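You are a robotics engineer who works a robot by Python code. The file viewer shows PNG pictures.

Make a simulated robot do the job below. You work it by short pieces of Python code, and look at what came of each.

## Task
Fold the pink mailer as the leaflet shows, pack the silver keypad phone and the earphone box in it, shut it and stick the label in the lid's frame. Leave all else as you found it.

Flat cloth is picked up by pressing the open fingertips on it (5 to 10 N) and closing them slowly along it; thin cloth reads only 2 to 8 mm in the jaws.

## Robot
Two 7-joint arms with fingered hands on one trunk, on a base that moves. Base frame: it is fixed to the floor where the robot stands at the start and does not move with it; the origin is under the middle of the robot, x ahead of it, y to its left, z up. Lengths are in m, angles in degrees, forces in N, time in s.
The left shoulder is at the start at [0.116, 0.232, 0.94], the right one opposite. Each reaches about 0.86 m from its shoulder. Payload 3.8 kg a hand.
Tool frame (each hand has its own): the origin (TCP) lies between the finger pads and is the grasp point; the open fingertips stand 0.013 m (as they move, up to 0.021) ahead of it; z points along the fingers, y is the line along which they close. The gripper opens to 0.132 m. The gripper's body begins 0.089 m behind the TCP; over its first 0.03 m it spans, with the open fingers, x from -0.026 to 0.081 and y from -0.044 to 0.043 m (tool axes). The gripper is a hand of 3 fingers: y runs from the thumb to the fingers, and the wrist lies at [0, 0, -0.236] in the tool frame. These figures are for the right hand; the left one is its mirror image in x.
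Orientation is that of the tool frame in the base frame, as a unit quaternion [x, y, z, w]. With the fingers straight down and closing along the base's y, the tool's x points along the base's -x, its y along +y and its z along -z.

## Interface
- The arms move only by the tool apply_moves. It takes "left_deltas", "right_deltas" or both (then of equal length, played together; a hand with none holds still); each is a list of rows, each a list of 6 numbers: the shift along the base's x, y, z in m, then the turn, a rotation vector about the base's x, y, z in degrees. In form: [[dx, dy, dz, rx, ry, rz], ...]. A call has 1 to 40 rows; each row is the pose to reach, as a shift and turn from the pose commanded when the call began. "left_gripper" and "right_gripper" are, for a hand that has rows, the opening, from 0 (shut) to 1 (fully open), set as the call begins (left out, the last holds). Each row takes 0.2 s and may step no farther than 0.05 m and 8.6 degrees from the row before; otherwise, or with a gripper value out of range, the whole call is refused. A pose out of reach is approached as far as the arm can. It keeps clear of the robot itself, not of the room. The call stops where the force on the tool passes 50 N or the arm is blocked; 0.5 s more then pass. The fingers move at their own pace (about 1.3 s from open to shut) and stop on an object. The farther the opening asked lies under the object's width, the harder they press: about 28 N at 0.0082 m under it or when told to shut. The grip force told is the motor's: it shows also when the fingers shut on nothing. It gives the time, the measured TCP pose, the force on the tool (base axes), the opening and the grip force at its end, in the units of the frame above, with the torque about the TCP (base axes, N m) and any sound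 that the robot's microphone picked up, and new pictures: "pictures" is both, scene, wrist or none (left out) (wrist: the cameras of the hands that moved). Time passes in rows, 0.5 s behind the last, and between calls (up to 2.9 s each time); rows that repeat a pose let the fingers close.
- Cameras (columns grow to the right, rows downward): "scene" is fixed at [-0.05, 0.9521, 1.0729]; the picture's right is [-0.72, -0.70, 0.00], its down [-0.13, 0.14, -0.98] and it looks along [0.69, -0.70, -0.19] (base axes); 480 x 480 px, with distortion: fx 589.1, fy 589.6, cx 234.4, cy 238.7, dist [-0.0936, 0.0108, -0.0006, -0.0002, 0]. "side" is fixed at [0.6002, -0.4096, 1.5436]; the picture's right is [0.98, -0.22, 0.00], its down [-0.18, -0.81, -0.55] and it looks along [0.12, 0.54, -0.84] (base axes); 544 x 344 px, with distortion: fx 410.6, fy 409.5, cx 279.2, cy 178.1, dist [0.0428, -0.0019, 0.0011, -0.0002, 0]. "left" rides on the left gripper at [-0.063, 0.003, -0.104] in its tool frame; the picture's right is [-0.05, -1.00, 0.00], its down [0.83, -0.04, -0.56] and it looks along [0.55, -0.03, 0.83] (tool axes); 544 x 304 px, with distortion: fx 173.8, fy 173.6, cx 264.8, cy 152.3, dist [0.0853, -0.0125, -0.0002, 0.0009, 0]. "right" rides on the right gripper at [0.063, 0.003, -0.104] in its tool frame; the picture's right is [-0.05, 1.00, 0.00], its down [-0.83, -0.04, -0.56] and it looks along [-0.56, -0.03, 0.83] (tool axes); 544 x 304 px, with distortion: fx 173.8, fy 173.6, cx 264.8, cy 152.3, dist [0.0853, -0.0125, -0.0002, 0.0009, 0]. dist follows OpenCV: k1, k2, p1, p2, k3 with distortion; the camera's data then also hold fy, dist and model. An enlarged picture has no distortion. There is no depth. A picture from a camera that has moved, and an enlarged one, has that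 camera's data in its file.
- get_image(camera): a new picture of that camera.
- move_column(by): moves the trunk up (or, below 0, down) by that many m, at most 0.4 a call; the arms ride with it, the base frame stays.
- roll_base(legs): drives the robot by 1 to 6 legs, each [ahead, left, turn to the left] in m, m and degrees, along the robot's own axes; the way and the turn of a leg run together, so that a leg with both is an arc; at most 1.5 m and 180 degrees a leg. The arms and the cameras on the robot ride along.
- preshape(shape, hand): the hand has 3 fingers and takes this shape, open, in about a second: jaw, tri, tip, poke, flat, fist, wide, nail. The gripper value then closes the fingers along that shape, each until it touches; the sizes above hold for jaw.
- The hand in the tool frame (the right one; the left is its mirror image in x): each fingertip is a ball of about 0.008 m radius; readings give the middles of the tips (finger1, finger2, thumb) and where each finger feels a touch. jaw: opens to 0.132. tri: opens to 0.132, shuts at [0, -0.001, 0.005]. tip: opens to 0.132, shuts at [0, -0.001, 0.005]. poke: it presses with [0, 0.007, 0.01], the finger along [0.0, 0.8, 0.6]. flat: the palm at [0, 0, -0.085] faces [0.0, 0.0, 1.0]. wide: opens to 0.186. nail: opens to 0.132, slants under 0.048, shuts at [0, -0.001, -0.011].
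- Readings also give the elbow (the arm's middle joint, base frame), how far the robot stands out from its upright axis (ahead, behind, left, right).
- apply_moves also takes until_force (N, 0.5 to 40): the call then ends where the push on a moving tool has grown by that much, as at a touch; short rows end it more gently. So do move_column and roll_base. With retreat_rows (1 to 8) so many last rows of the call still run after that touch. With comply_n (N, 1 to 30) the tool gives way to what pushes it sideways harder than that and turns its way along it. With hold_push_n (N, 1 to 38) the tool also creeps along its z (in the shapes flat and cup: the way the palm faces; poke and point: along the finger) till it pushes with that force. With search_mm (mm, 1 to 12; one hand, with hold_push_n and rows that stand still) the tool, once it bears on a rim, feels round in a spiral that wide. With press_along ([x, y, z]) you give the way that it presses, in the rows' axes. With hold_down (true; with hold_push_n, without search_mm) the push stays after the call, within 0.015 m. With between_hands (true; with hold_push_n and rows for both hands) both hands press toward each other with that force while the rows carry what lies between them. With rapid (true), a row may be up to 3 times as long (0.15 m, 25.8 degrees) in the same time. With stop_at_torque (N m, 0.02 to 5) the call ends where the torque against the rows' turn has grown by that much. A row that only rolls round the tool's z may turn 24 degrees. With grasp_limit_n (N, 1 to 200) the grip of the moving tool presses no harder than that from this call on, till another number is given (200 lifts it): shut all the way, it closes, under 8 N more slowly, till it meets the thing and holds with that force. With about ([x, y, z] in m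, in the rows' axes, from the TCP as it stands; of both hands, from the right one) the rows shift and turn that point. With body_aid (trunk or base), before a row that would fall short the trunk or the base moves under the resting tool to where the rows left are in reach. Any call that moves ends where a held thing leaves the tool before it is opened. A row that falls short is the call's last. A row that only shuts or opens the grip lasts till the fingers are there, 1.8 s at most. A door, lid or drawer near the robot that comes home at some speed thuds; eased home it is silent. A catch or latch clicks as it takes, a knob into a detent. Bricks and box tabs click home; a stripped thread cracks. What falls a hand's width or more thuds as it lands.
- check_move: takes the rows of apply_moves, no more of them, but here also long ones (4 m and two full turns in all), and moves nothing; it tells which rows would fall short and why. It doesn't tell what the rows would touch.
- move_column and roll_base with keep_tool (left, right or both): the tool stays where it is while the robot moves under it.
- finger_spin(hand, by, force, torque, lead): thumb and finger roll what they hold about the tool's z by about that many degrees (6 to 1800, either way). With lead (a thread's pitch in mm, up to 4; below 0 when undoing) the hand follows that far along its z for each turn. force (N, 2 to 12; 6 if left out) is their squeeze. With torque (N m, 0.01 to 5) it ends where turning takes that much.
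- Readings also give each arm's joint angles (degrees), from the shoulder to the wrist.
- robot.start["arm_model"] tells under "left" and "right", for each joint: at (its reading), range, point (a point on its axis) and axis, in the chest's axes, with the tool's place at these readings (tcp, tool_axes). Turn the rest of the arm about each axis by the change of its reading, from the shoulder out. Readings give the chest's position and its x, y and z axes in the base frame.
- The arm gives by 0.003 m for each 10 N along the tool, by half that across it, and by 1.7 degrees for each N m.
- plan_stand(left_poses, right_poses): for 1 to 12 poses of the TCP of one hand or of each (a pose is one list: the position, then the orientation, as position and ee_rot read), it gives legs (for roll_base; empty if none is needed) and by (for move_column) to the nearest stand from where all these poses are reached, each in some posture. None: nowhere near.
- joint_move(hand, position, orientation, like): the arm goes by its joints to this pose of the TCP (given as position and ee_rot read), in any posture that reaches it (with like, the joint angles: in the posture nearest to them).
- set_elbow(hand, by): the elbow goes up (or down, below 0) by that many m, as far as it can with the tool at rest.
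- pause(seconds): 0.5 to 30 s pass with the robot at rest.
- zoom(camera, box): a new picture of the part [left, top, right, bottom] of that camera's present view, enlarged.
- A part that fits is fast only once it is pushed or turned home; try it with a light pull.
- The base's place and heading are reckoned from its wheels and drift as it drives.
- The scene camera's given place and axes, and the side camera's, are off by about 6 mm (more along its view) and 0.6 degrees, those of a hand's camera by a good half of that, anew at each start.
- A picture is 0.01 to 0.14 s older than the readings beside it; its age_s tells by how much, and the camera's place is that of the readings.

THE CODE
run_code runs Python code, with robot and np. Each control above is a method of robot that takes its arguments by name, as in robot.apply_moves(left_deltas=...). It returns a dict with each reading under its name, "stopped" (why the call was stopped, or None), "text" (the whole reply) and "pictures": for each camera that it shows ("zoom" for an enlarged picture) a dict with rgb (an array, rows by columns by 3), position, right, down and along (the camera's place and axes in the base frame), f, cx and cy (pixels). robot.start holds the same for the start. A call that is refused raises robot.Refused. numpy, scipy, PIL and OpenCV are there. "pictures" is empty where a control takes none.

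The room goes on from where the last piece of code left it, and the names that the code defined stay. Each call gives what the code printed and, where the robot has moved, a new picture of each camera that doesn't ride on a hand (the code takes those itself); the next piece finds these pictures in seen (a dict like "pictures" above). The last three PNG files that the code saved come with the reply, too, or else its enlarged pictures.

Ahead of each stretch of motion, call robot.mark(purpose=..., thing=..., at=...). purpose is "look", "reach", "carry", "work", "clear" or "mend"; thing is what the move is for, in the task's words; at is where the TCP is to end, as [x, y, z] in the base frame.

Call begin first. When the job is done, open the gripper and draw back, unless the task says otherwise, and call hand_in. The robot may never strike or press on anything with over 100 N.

Request:
begin()

```text
The code runs in /workdir/runs/start0.
t: 0.0
left_position: [0.479, 0.097, 0.9563]
left_ee_rot: [0.0, 1.0, -0.001, 0.0]
left_wrist_force: [-0.1, 0.4, -0.5]
left_torque: [0.01, -0.01, 0.01]
left_grip_width: 0.1321
left_grasp_force: 0.1
left_shape: jaw
left_fingertips: [[-0.0122, 0.074, 0.0048], [0.0123, 0.0737, 0.0053], [0.0003, -0.0749, 0.0038]]
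left_joint angles: [141.0, 57.2, -58.9, 94.7, -66.8, 115.2, -12.7]
left_elbow: [0.3948, 0.3485, 1.0555]
right_position: [0.3952, -0.1932, 0.8977]
right_ee_rot: [0.0, 1.0, 0.0, 0.0]
right_wrist_force: [-0.4, -0.9, -0.1]
right_torque: [0.01, -0.02, -0.03]
right_grip_width: 0.1318
right_grasp_force: 0.1
right_shape: jaw
right_fingertips: [[0.0122, 0.0736, 0.005], [-0.0123, 0.0741, 0.0044], [0.0004, -0.0749, 0.0045]]
right_joint angles: [120.9, 75.6, -39.3, 123.6, 119.6, -115.2, -4.9]
right_elbow: [0.3434, -0.4528, 0.9953]
trunk travel left (down, up): [-0.225, 0.257]
robot x, y, heading: [0.0014, -0.0031, -0.1]
stands out: [0.567, 0.301, 0.421, 0.527]
chest position: [0.0672, -0.0006, 0.9311]
chest axes: [[0.8015, 0.0, -0.598], [0.0, 1.0, 0.0], [0.598, 0.0, 0.8015]]
at 0 s; pictures: scene, side
```

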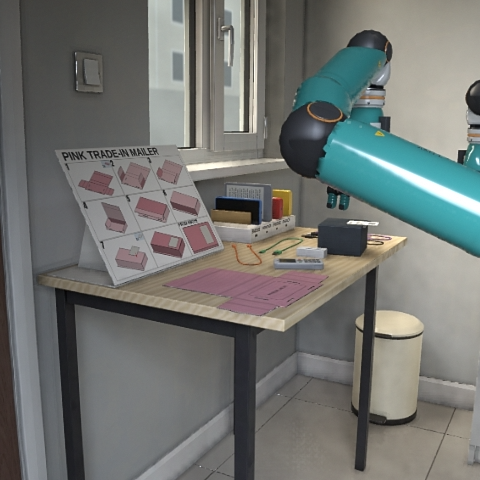

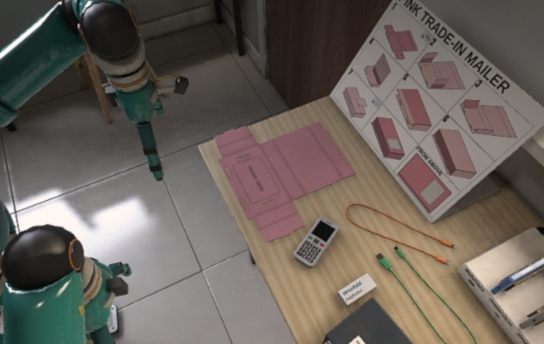

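```python
from PIL import Image
import cv2, json
def save(p,name):
    Image.fromarray(p['rgb']).save(name)
def Z(cam,box,name=None):
    r=robot.zoom(camera=cam,box=box)
    p=r['pictures']['zoom']
    if name: save(p,name)
    return p
p=Z('scene',[50,130,230,310],'a.png'); print(p['rgb'].shape, {k:v for k,v in p.items() if k!='rgb'})
p=Z('side',[330,0,544,230],'b.png'); print(p['rgb'].shape)
p=Z('side',[195,100,375,280],'c.png')
print(robot.start.keys())
print(robot.start['arm_model'])
```

```text
(480, 480, 3) {'position': array([-0.05  ,  0.9521,  1.0729]), 'right': array([-0.7157, -0.6984,  0.    ]), 'down': array([-0.1319,  0.1351, -0.982 ]), 'along': array([ 0.6859, -0.7028, -0.1888]), 'f': 1552.2, 'cx': 491.6, 'cy': 289.7, 'age_s': 0.032}
(346, 544, 3)
dict_keys(['stopped', 'text', 't', 'left_position', 'left_ee_rot', 'left_wrist_force', 'left_torque', 'left_grip_width', 'left_grasp_force', 'left_shape', 'left_fingertips', 'left_joint angles', 'left_elbow', 'right_position', 'right_ee_rot', 'right_wrist_force', 'right_torque', 'right_grip_width', 'right_grasp_force', 'right_shape', 'right_fingertips', 'right_joint angles', 'right_elbow', 'trunk travel left (down, up)', 'robot x, y, heading', 'stands out', 'chest position', 'chest axes', 'pictures', 'arm_model'])
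{'left': {'at': [141.01, 57.2, -58.94, 94.74, -66.8, 115.16, -12.73], 'range': [[-66.0, 170.0], [-23.0, 147.0], [-147.0, 147.0], [2.0, 144.0], [-164.0, 164.0], [-115.0, 115.0], [-172.0, 172.0]], 'point': [[0.02, 0.1739, 0.0], [0.0328, 0.2322, 0.0346], [0.0795, 0.2746, 0.108], [0.1866, 0.3484, 0.2948], [0.1917, 0.2752, 0.3623], [0.1727, 0.0966, 0.4555], [0.2056, 0.0965, 0.4114]], 'axis': [[0.0, -0.9553, -0.2955], [-0.7772, -0.186, 0.6011], [-0.482, -0.4383, -0.7587], [0.8745, -0.2944, -0.3855], [0.094, 0.8826, -0.4607], [0.7818, 0.221, 0.583], [-0.5978, 0.0004, 0.8016]], 'slides': [False, False, False, False, False, False, False], 'tcp': [0.314, 0.0965, 0.2661], 'tool_axes': [[-0.8016, -0.0008, -0.5978], [-0.0004, 1.0, -0.0007], [0.5978, -0.0004, -0.8016]]}, 'right': {'at': [120.86, 75.65, -39.31, 123.6, 119.57, -115.17, -4.91], 'range': [[-66.0, 170.0], [-23.0, 147.0], [-147.0, 147.0], [2.0, 144.0], [-164.0, 164.0], [-115.0, 115.0], [-172.0, 172.0]], 'point': [[0.02, -0.1739, 0.0], [0.0375, -0.2338, 0.0295], [0.0809, -0.3049, 0.0786], [0.1842, -0.4531, 0.217], [0.178, -0.3756, 0.2794], [0.139, -0.193, 0.3575], [0.172, -0.1931, 0.3135]], 'axis': [[0.0, -0.9553, 0.2955], [0.513, -0.2537, -0.8201], [0.449, -0.7349, 0.5082], [-0.891, -0.3259, 0.316], [-0.193, 0.9021, 0.386], [0.7971, -0.0853, 0.5978], [0.6, -0.0007, -0.8]], 'slides': [False, False, False, False, False, False, False], 'tcp': [0.2808, -0.1932, 0.1685], 'tool_axes': [[-0.8, -0.0004, -0.6], [0.0001, 1.0, -0.0008], [0.6, -0.0007, -0.8]]}}
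at 0 s; pictures: a.png, b.png, c.png
```

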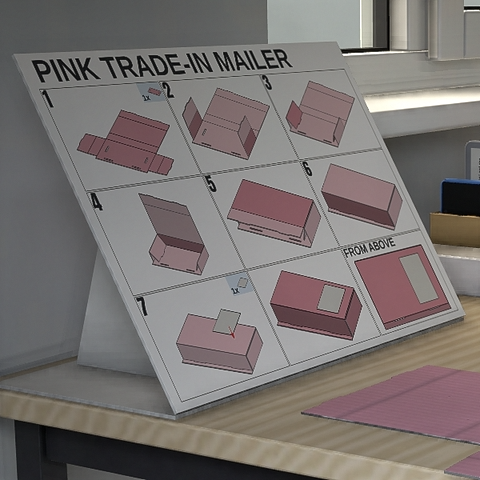

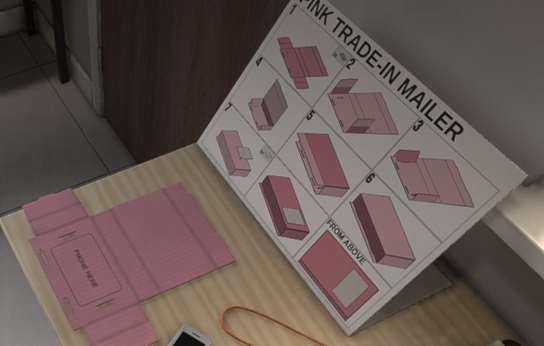

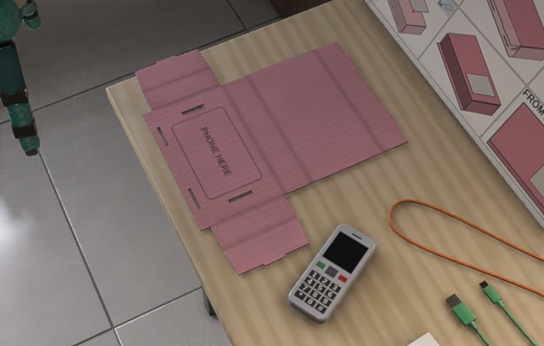

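```python
def big(p,name,s=2):
    im=Image.fromarray(p['rgb']); im=im.resize((im.width*s,im.height*s),Image.LANCZOS); im.save(name)
big(Z('scene',[62,150,132,220]),'a.png')
big(Z('scene',[110,150,190,230]),'b.png')
big(Z('scene',[85,190,165,270]),'c.png')
```

```text
at 0 s; pictures: a.png, b.png, c.png
```

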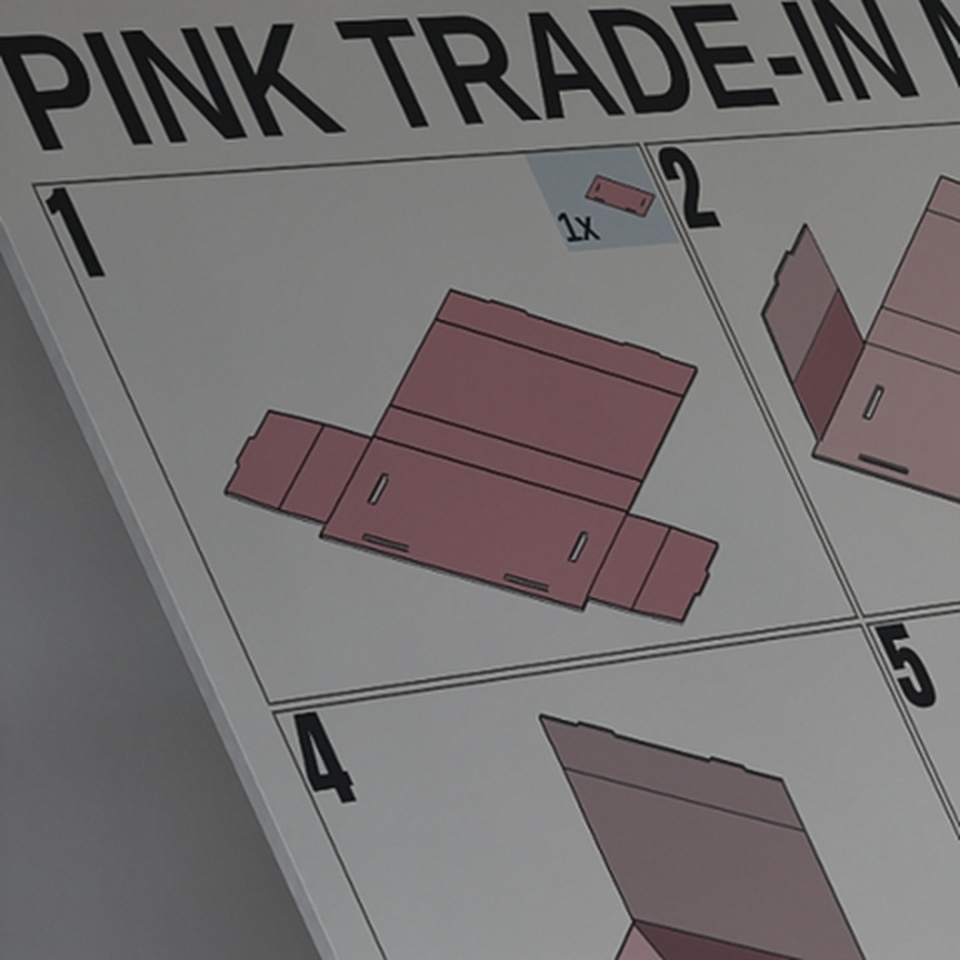

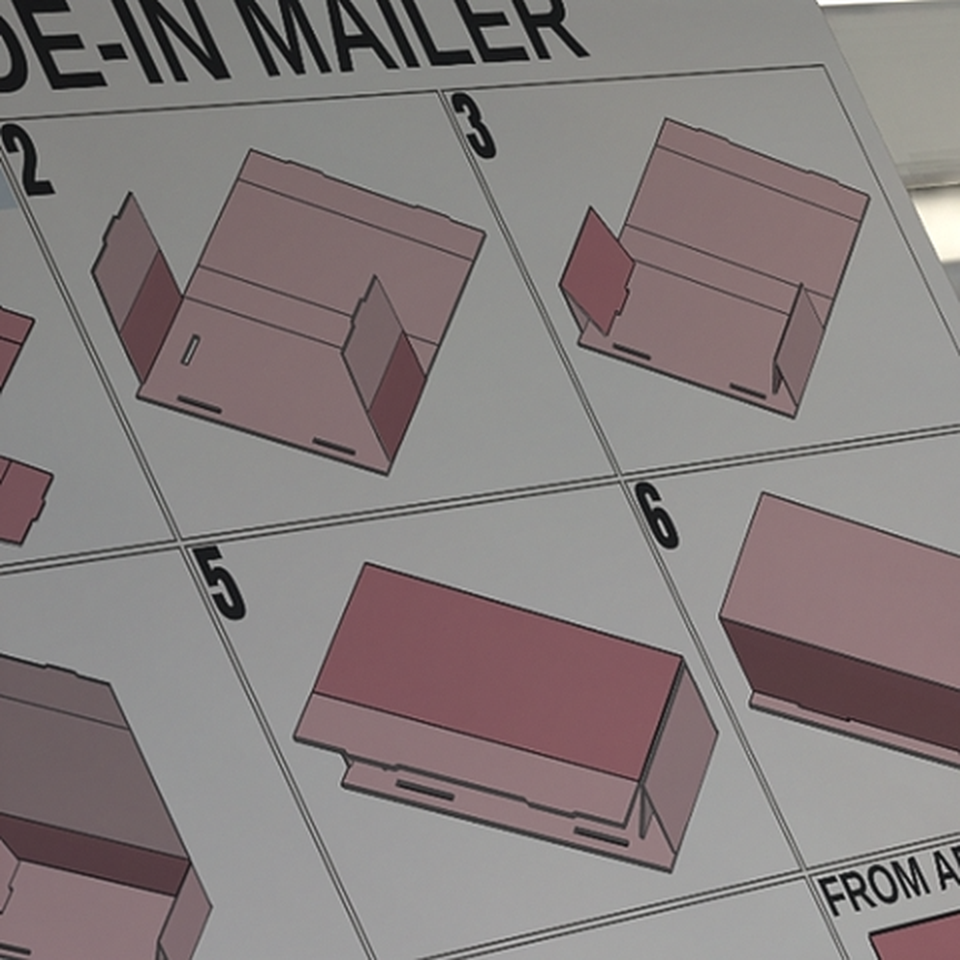

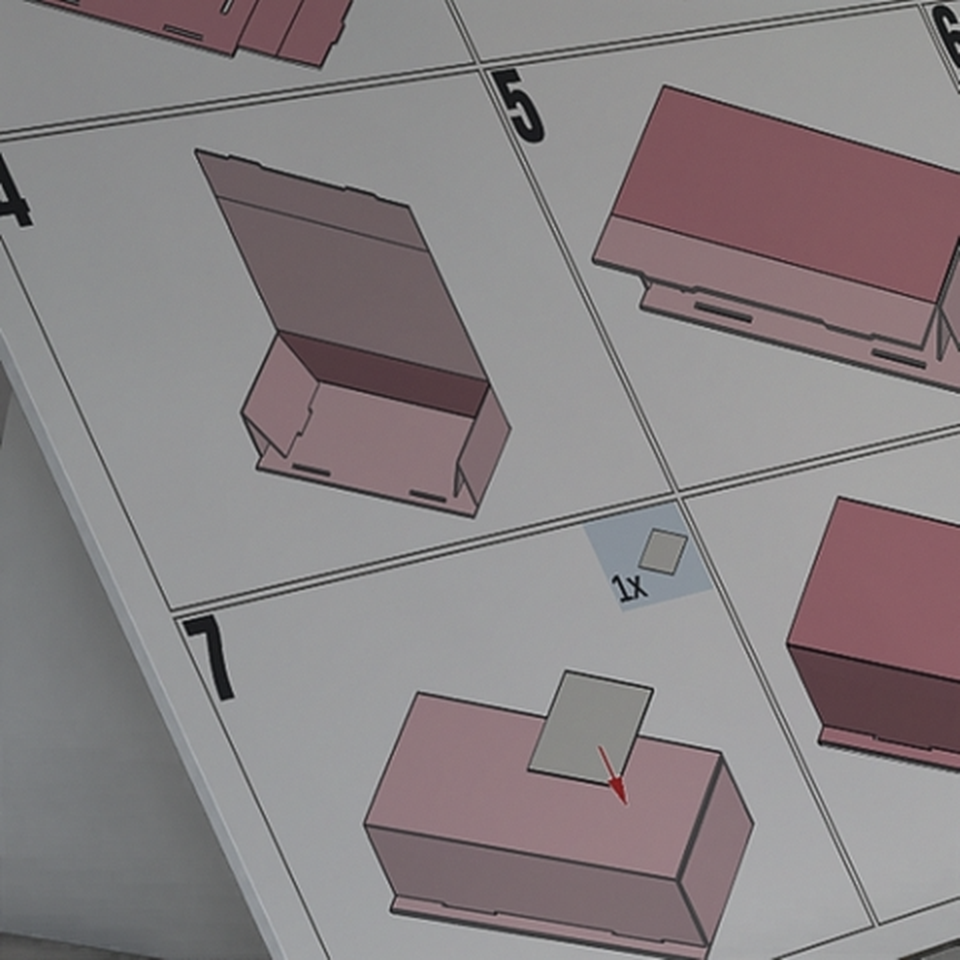

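```python
big(Z('scene',[120,180,210,270]),'a.png')
big(Z('scene',[100,210,180,290]),'b.png')
big(Z('side',[205,115,305,250]),'c.png',3)
```

```text
at 0 s; pictures: a.png, b.png, c.png
```

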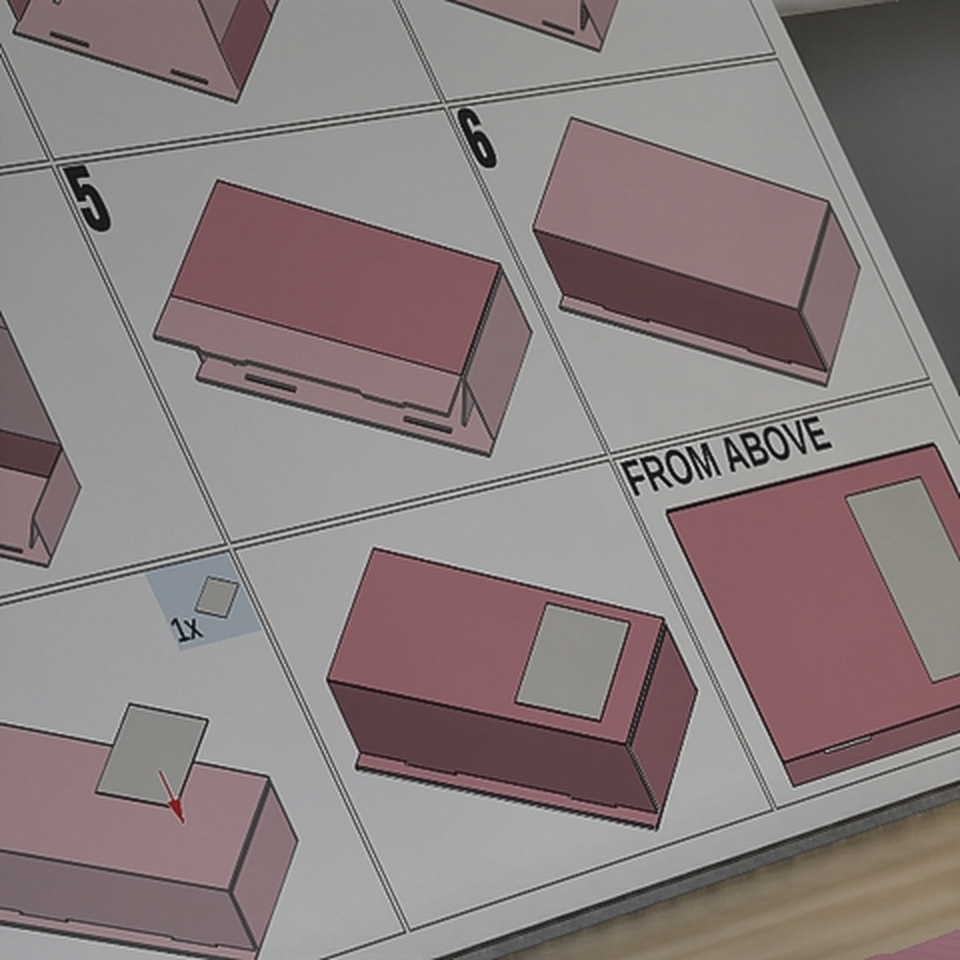

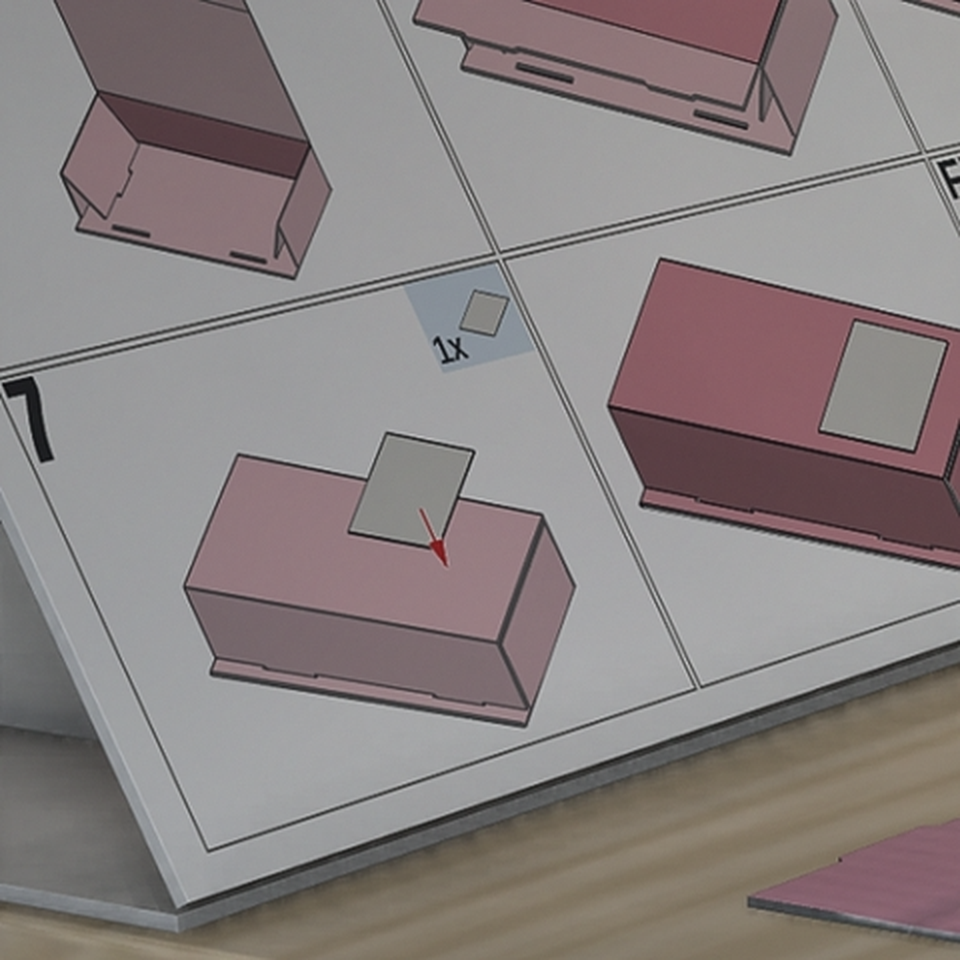

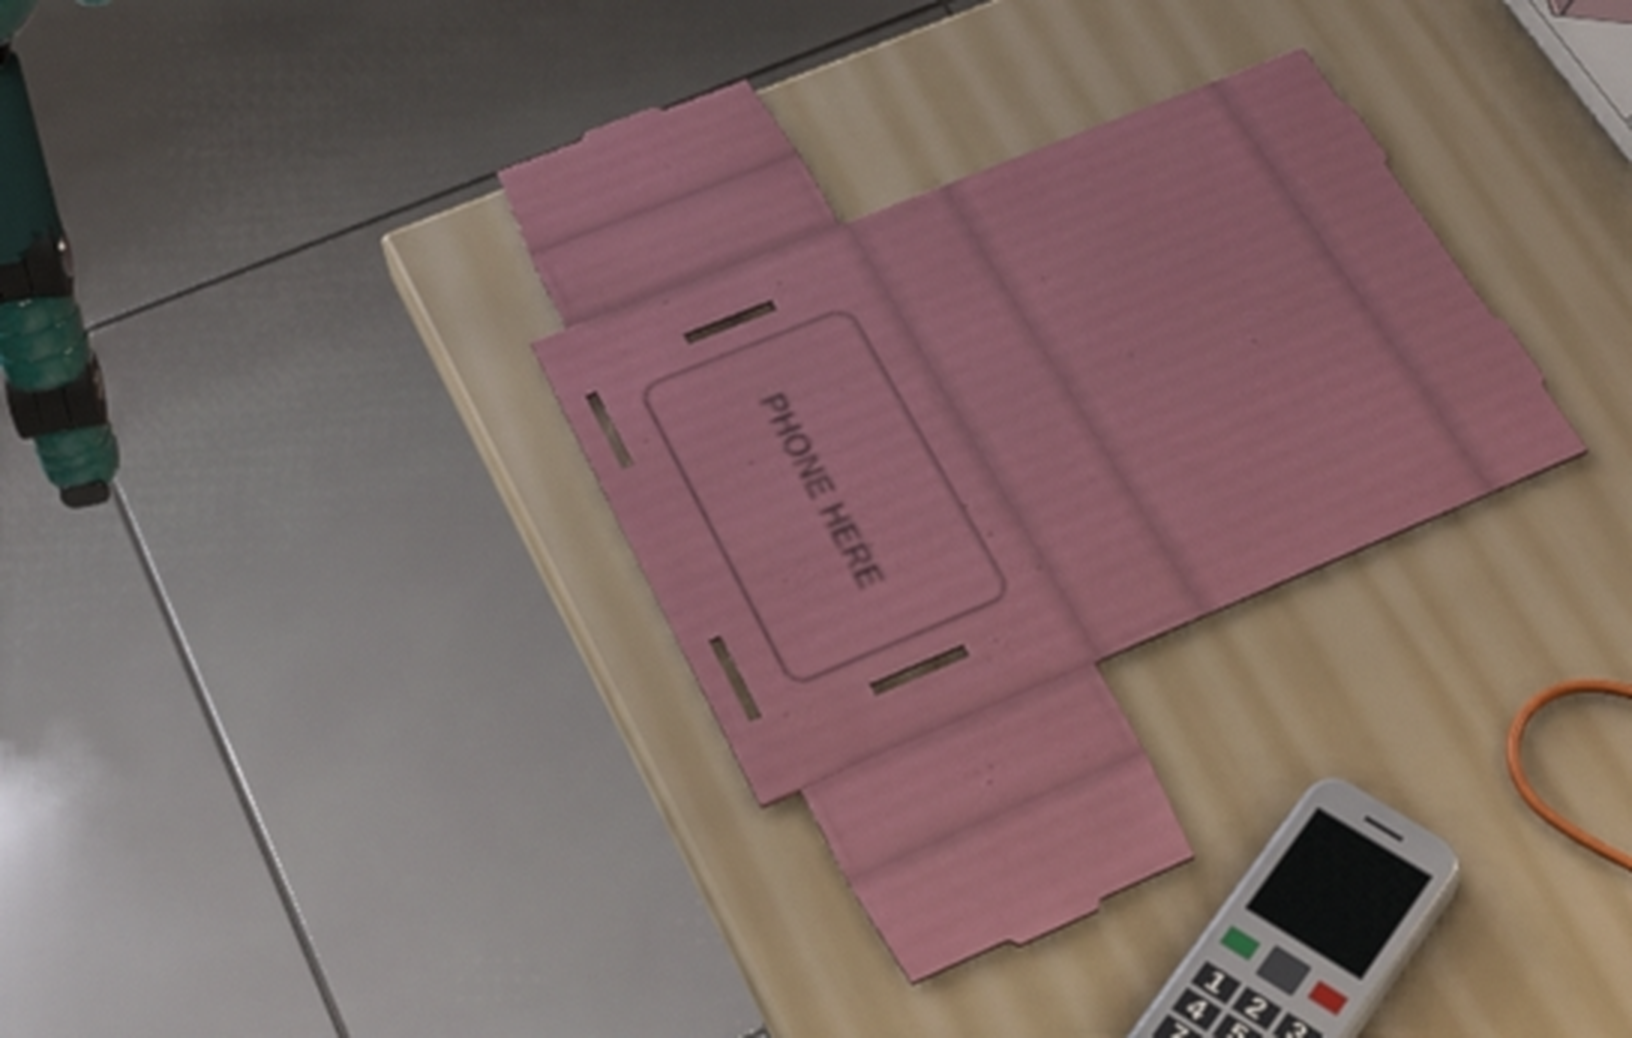

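```python
big(Z('scene',[260,190,410,290]),'a.png')
big(Z('side',[280,200,440,344]),'b.png',2)
big(Z('scene',[150,230,340,340]),'c.png',3)
```

```text
at 0 s; pictures: a.png, b.png, c.png
```

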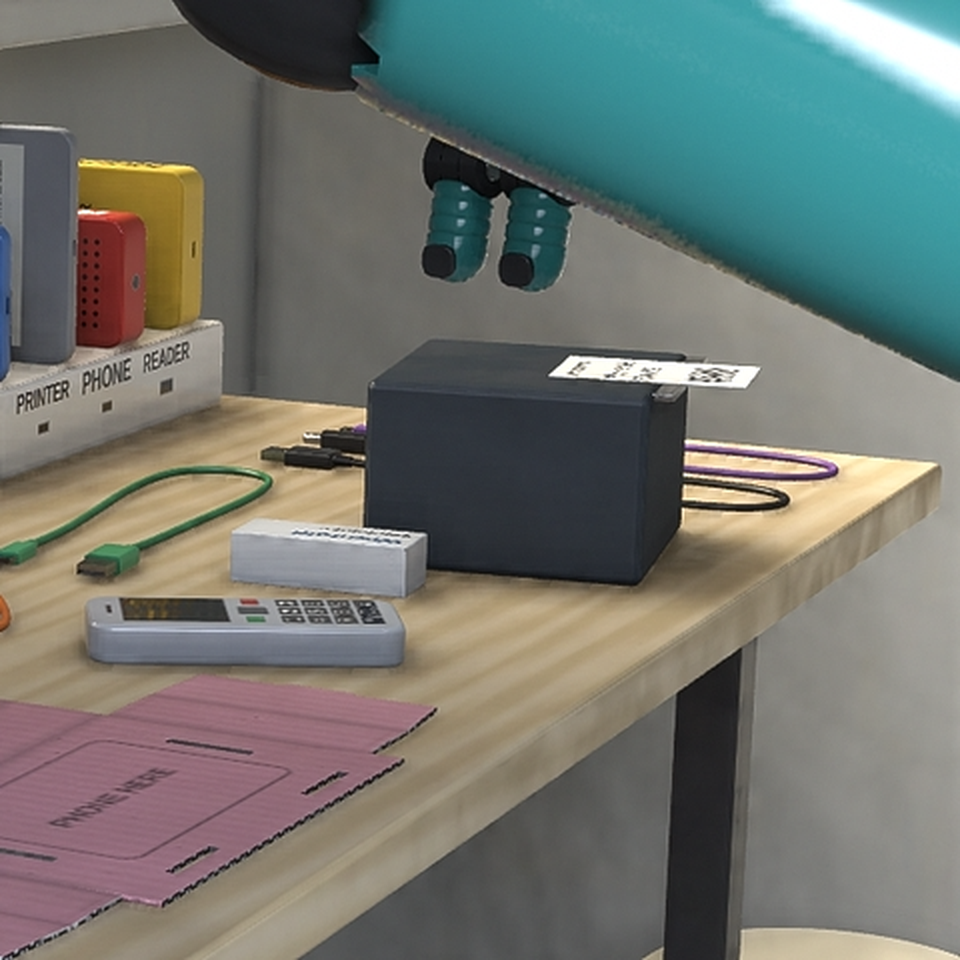

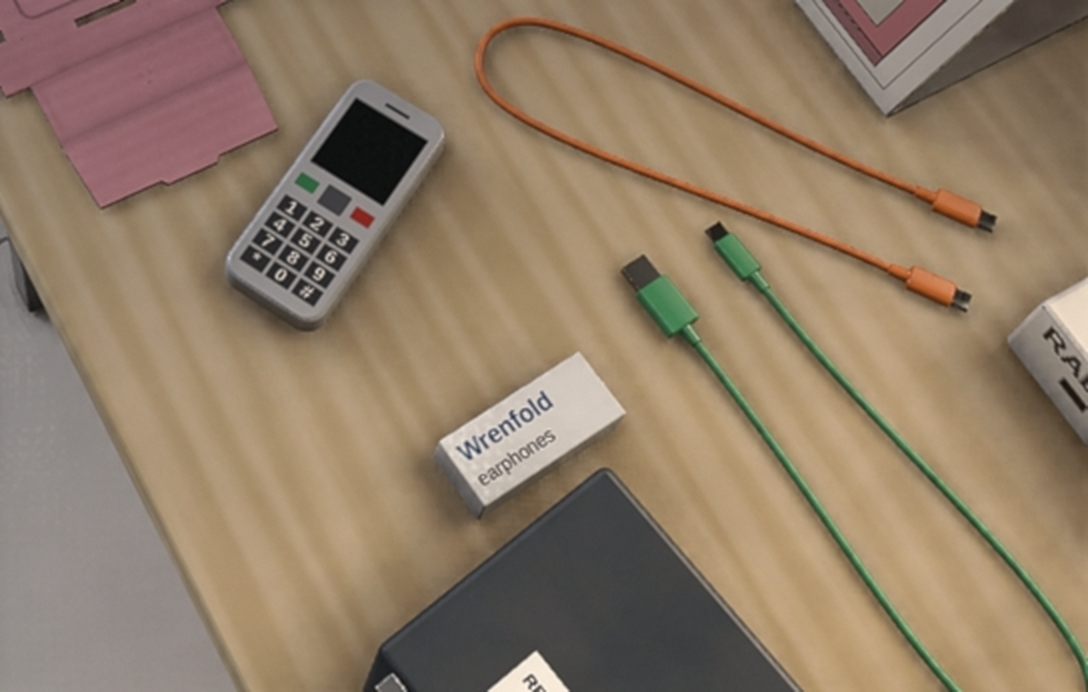

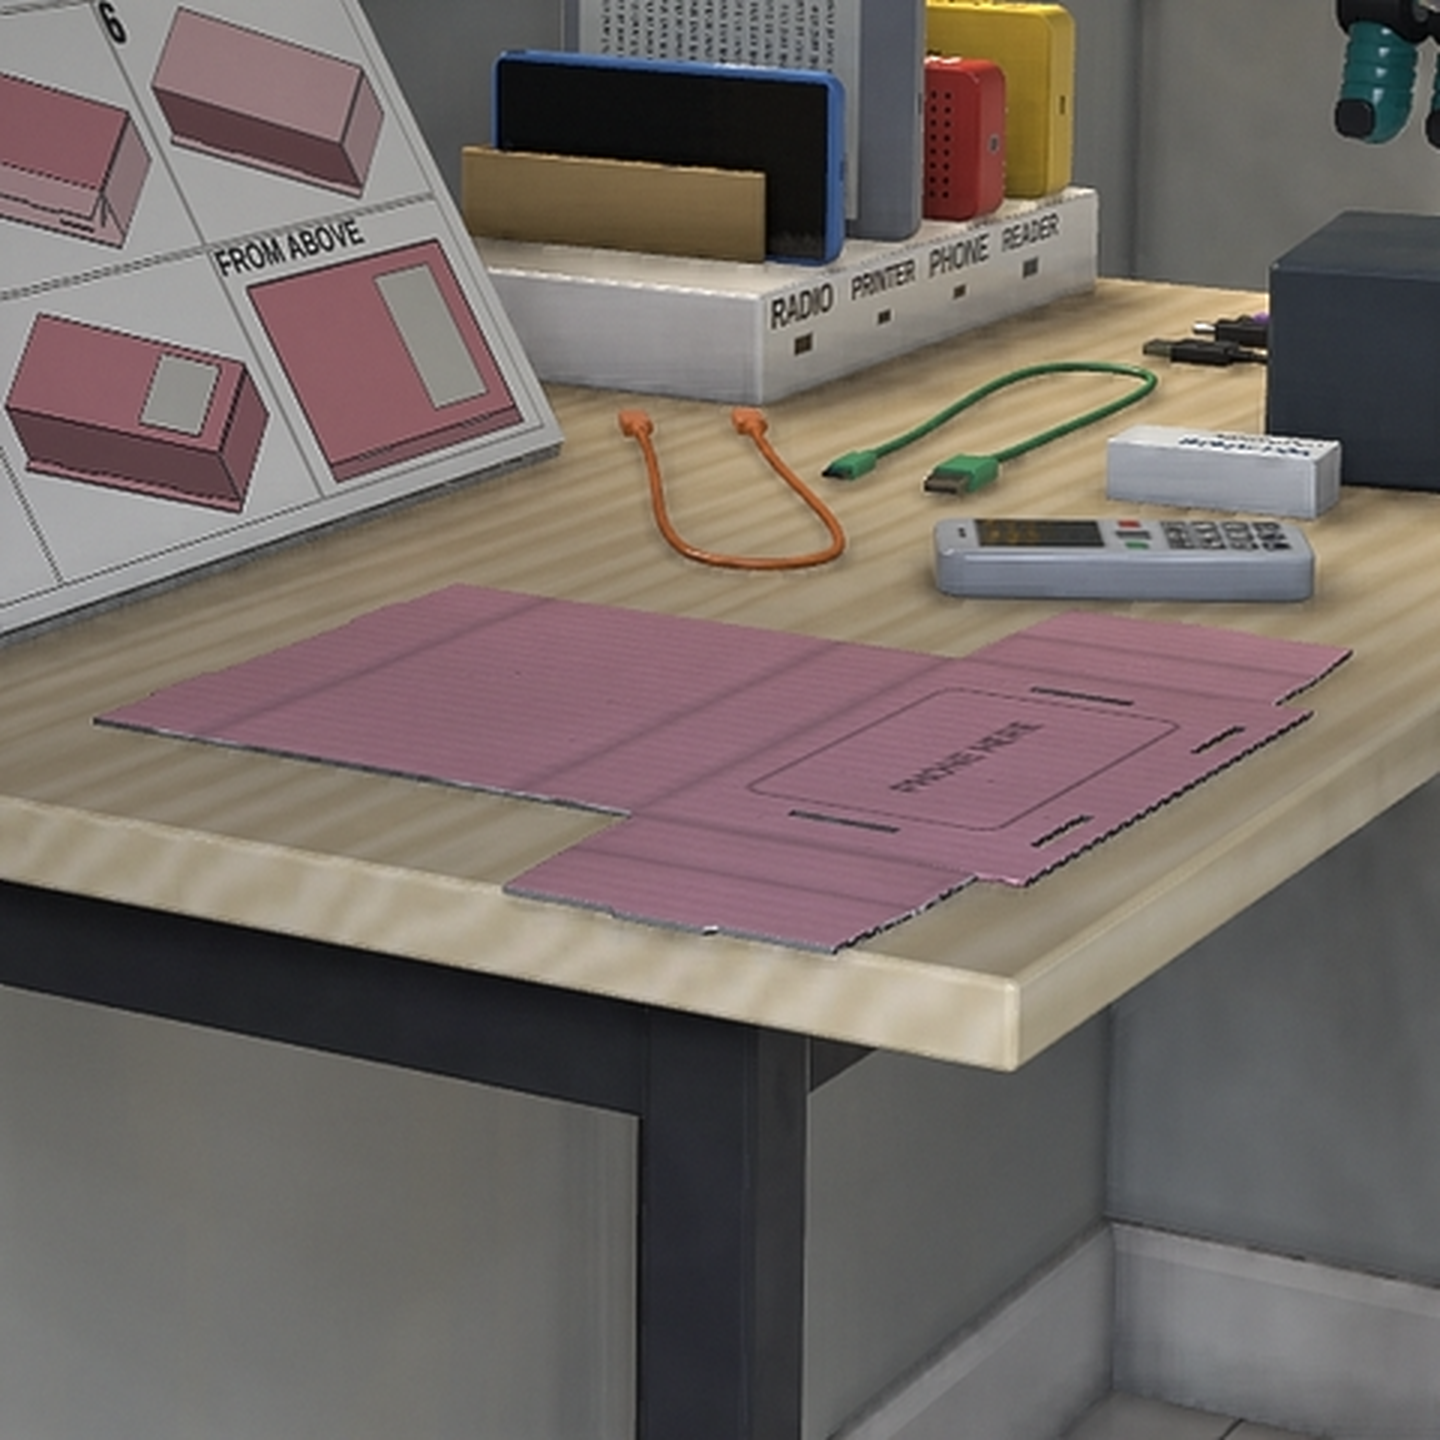

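```python
def ray(p,u,v,s=1):
    # pixel in picture enlarged by s
    u=(u+0.5)/s-0.5; v=(v+0.5)/s-0.5
    if p.get('dist') is not None:
        K=np.array([[p['f'],0,p['cx']],[0,p.get('fy',p['f']),p['cy']],[0,0,1]])
        x,y=cv2.undistortPoints(np.array([[[u,v]]],float),K,np.array(p['dist'],float))[0,0]
    else:
        x=(u-p['cx'])/p['f']; y=(v-p['cy'])/p['f']
    d=np.array(p['right'])*x+np.array(p['down'])*y+np.array(p['along'])
    return np.array(p['position']),d/np.linalg.norm(d)
def onz(p,u,v,z,s=1):
    o,d=ray(p,u,v,s); return o+d*(z-o[2])/d[2]
def tri(rays):
    A=np.zeros((3,3));b=np.zeros(3)
    for o,d in rays:
        M=np.eye(3)-np.outer(d,d);A+=M;b+=M@o
    X=np.linalg.solve(A,b)
    return X,[np.linalg.norm(np.cross(X-o,d)) for o,d in rays]
def proj(p,X,s=1):
    X=np.array(X,float)-np.array(p['position'])
    x=X@p['right']/(X@p['along']); y=X@p['down']/(X@p['along'])
    if p.get('dist') is not None:
        k1,k2,p1,p2,k3=p['dist']; r2=x*x+y*y; k=1+k1*r2+k2*r2*r2+k3*r2**3
        x,y=x*k+2*p1*x*y+p2*(r2+2*x*x), y*k+p1*(r2+2*y*y)+2*p2*x*y
    u=p['cx']+p['f']*x; v=p['cy']+p.get('fy',p['f'])*y
    return np.array([(u+0.5)*s-0.5,(v+0.5)*s-0.5])
np.set_printoptions(precision=4,suppress=True)
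S0=Z('side',[205,115,305,250]); C0=Z('scene',[150,230,340,340])
pairs={'lidFL':((1305,48),(94,718)),'lidFR':((1587,451),(456,583)),'wLback':((749,80),(505,888)),'wLfront':((498,173),(836,947)),
'baseFL':((531,343),(1024,881)),'baseFR':((763,804),(1313,711)),'wRfront':((914,981),(1353,650)),'wRback':((1194,856),(1066,611)),'inL':((845,224),(630,814)),'inR':((1097,661),(963,657)),'tab':((385,238),(1018,981))}
for k,(a,b) in pairs.items():
    X,e=tri([ray(S0,*a,3),ray(C0,*b,3)]); print(k,X,np.round(e,4))
for c in ['left','right']:
    r=robot.get_image(camera=c); p=r['pictures'][c]; big(p,c+'.png'); print({k:v for k,v in p.items() if k!='rgb'})
```

```text
lidFL [0.8481 0.2389 0.7602] [0. 0.]
lidFR [0.8884 0.0678 0.7598] [0.001 0.001]
wLback [0.6668 0.2644 0.7598] [0.0015 0.0015]
wLfront [0.5819 0.2437 0.76  ] [0.0014 0.0014]
baseFL [0.5831 0.1758 0.7596] [0.0009 0.0009]
baseFR [0.6244 0.0041 0.7591] [0.0007 0.0007]
wRfront [ 0.6548 -0.0575  0.7589] [0.0004 0.0004]
wRback [ 0.7396 -0.0365  0.7586] [0.0012 0.0012]
inL [0.6868 0.2008 0.7593] [0.0002 0.0002]
inR [0.7264 0.028  0.7599] [0.0006 0.0006]
tab [0.5433 0.2275 0.7574] [0.0017 0.0017]
{'position': array([0.5455, 0.0993, 1.0605]), 'right': array([ 0.0522, -0.9986, -0.0006]), 'down': array([-0.8308, -0.0437,  0.5549]), 'along': array([-0.5542, -0.0285, -0.8319]), 'f': 173.8, 'cx': 264.8, 'cy': 152.3, 'fy': 173.6, 'dist': array([ 0.0853, -0.0125, -0.0002,  0.0009,  0.    ]), 'model': 'radial', 'age_s': 0.039}
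{'position': array([ 0.3315, -0.1885,  1.0025]), 'right': array([ 0.0512,  0.9987, -0.0008]), 'down': array([ 0.8287, -0.0421,  0.558 ]), 'along': array([ 0.5572, -0.0292, -0.8298]), 'f': 173.8, 'cx': 264.8, 'cy': 152.3, 'fy': 173.6, 'dist': array([ 0.0853, -0.0125, -0.0002,  0.0009,  0.    ]), 'model': 'radial', 'age_s': 0.04}
at 0 s; pictures: left.png, right.png
```

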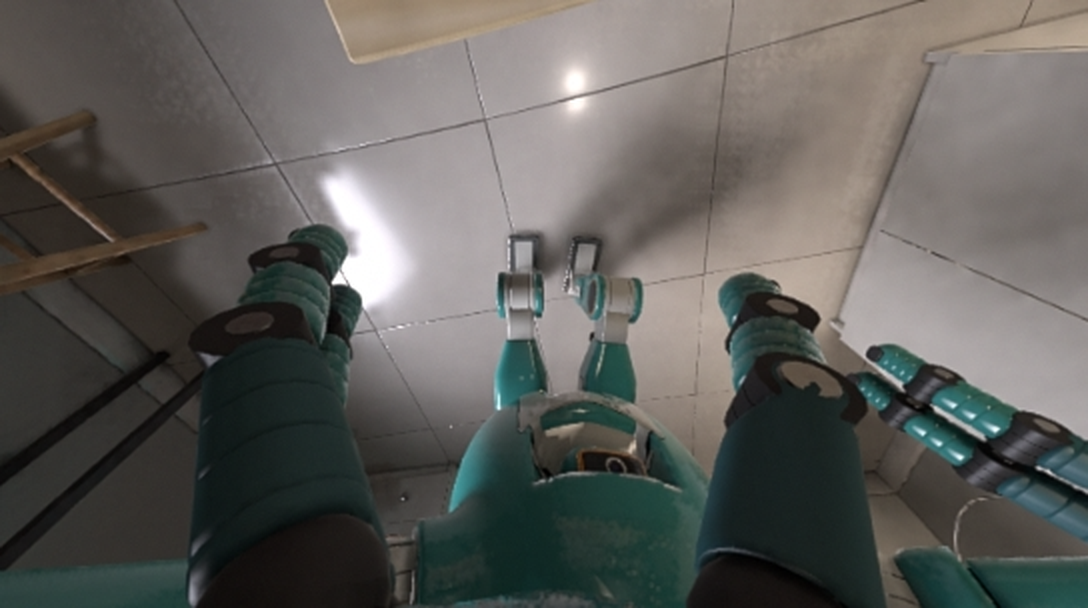

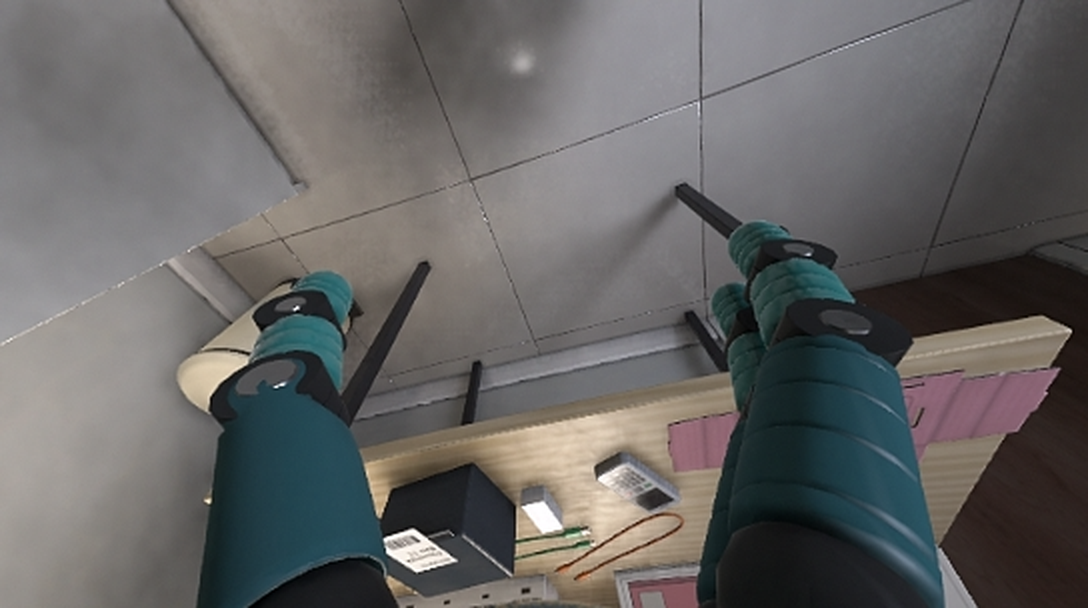

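```python
big(Z('scene',[205,290,265,330]),'a.png',3)
big(Z('scene',[290,255,340,300]),'b.png',3)
th=np.radians(13.4)
U=np.array([np.cos(th),np.sin(th),0]);V=np.array([-np.sin(th),np.cos(th),0]);W=np.array([0,0,1.])
O=np.array([(0.5831+0.6244)/2,(0.1758+0.0041)/2,0.7595])
def rect(p,O,U,V,ur,vr,res=0.00025,grid=0.01,name=None):
    us=np.arange(ur[1],ur[0],-res); vs=np.arange(vr[1],vr[0],-res)
    P=O[None,None]+us[:,None,None]*U+vs[None,:,None]*V
    X=P-np.array(p['position']); zc=X@p['along']; x=X@p['right']/zc; y=X@p['down']/zc
    if p.get('dist') is not None:
        k1,k2,p1,p2,k3=p['dist']; r2=x*x+y*y; k=1+k1*r2+k2*r2*r2+k3*r2**3
        x,y=x*k+2*p1*x*y+p2*(r2+2*x*x), y*k+p1*(r2+2*y*y)+2*p2*x*y
    im=cv2.remap(p['rgb'],(p['cx']+p['f']*x).astype(np.float32),(p['cy']+p.get('fy',p['f'])*y).astype(np.float32),cv2.INTER_CUBIC)
    if grid:
        for u in np.arange(np.ceil(ur[0]/grid)*grid,ur[1],grid):
            r=int(round((ur[1]-u)/res)); cv2.line(im,(0,r),(12,r),(0,255,255),1); cv2.putText(im,'%d'%round(u*1000),(14,r+4),0,0.4,(0,255,255),1)
            for v in np.arange(np.ceil(vr[0]/grid)*grid,vr[1],grid):
                c=int(round((vr[1]-v)/res)); cv2.circle(im,(c,r),1,(0,255,255),-1)
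        for v in np.arange(np.ceil(vr[0]/grid)*grid,vr[1],grid):
            c=int(round((vr[1]-v)/res)); cv2.putText(im,'%d'%round(v*1000),(c-12,12),0,0.35,(0,255,255),1)
    if name: Image.fromarray(im).save(name)
    return im
S1=Z('side',[195,115,365,250])
_=rect(S1,O,U,V,(-0.05,0.29),(-0.18,0.18),name='c.png')
```

```text
at 0 s; pictures: a.png, b.png, c.png
```

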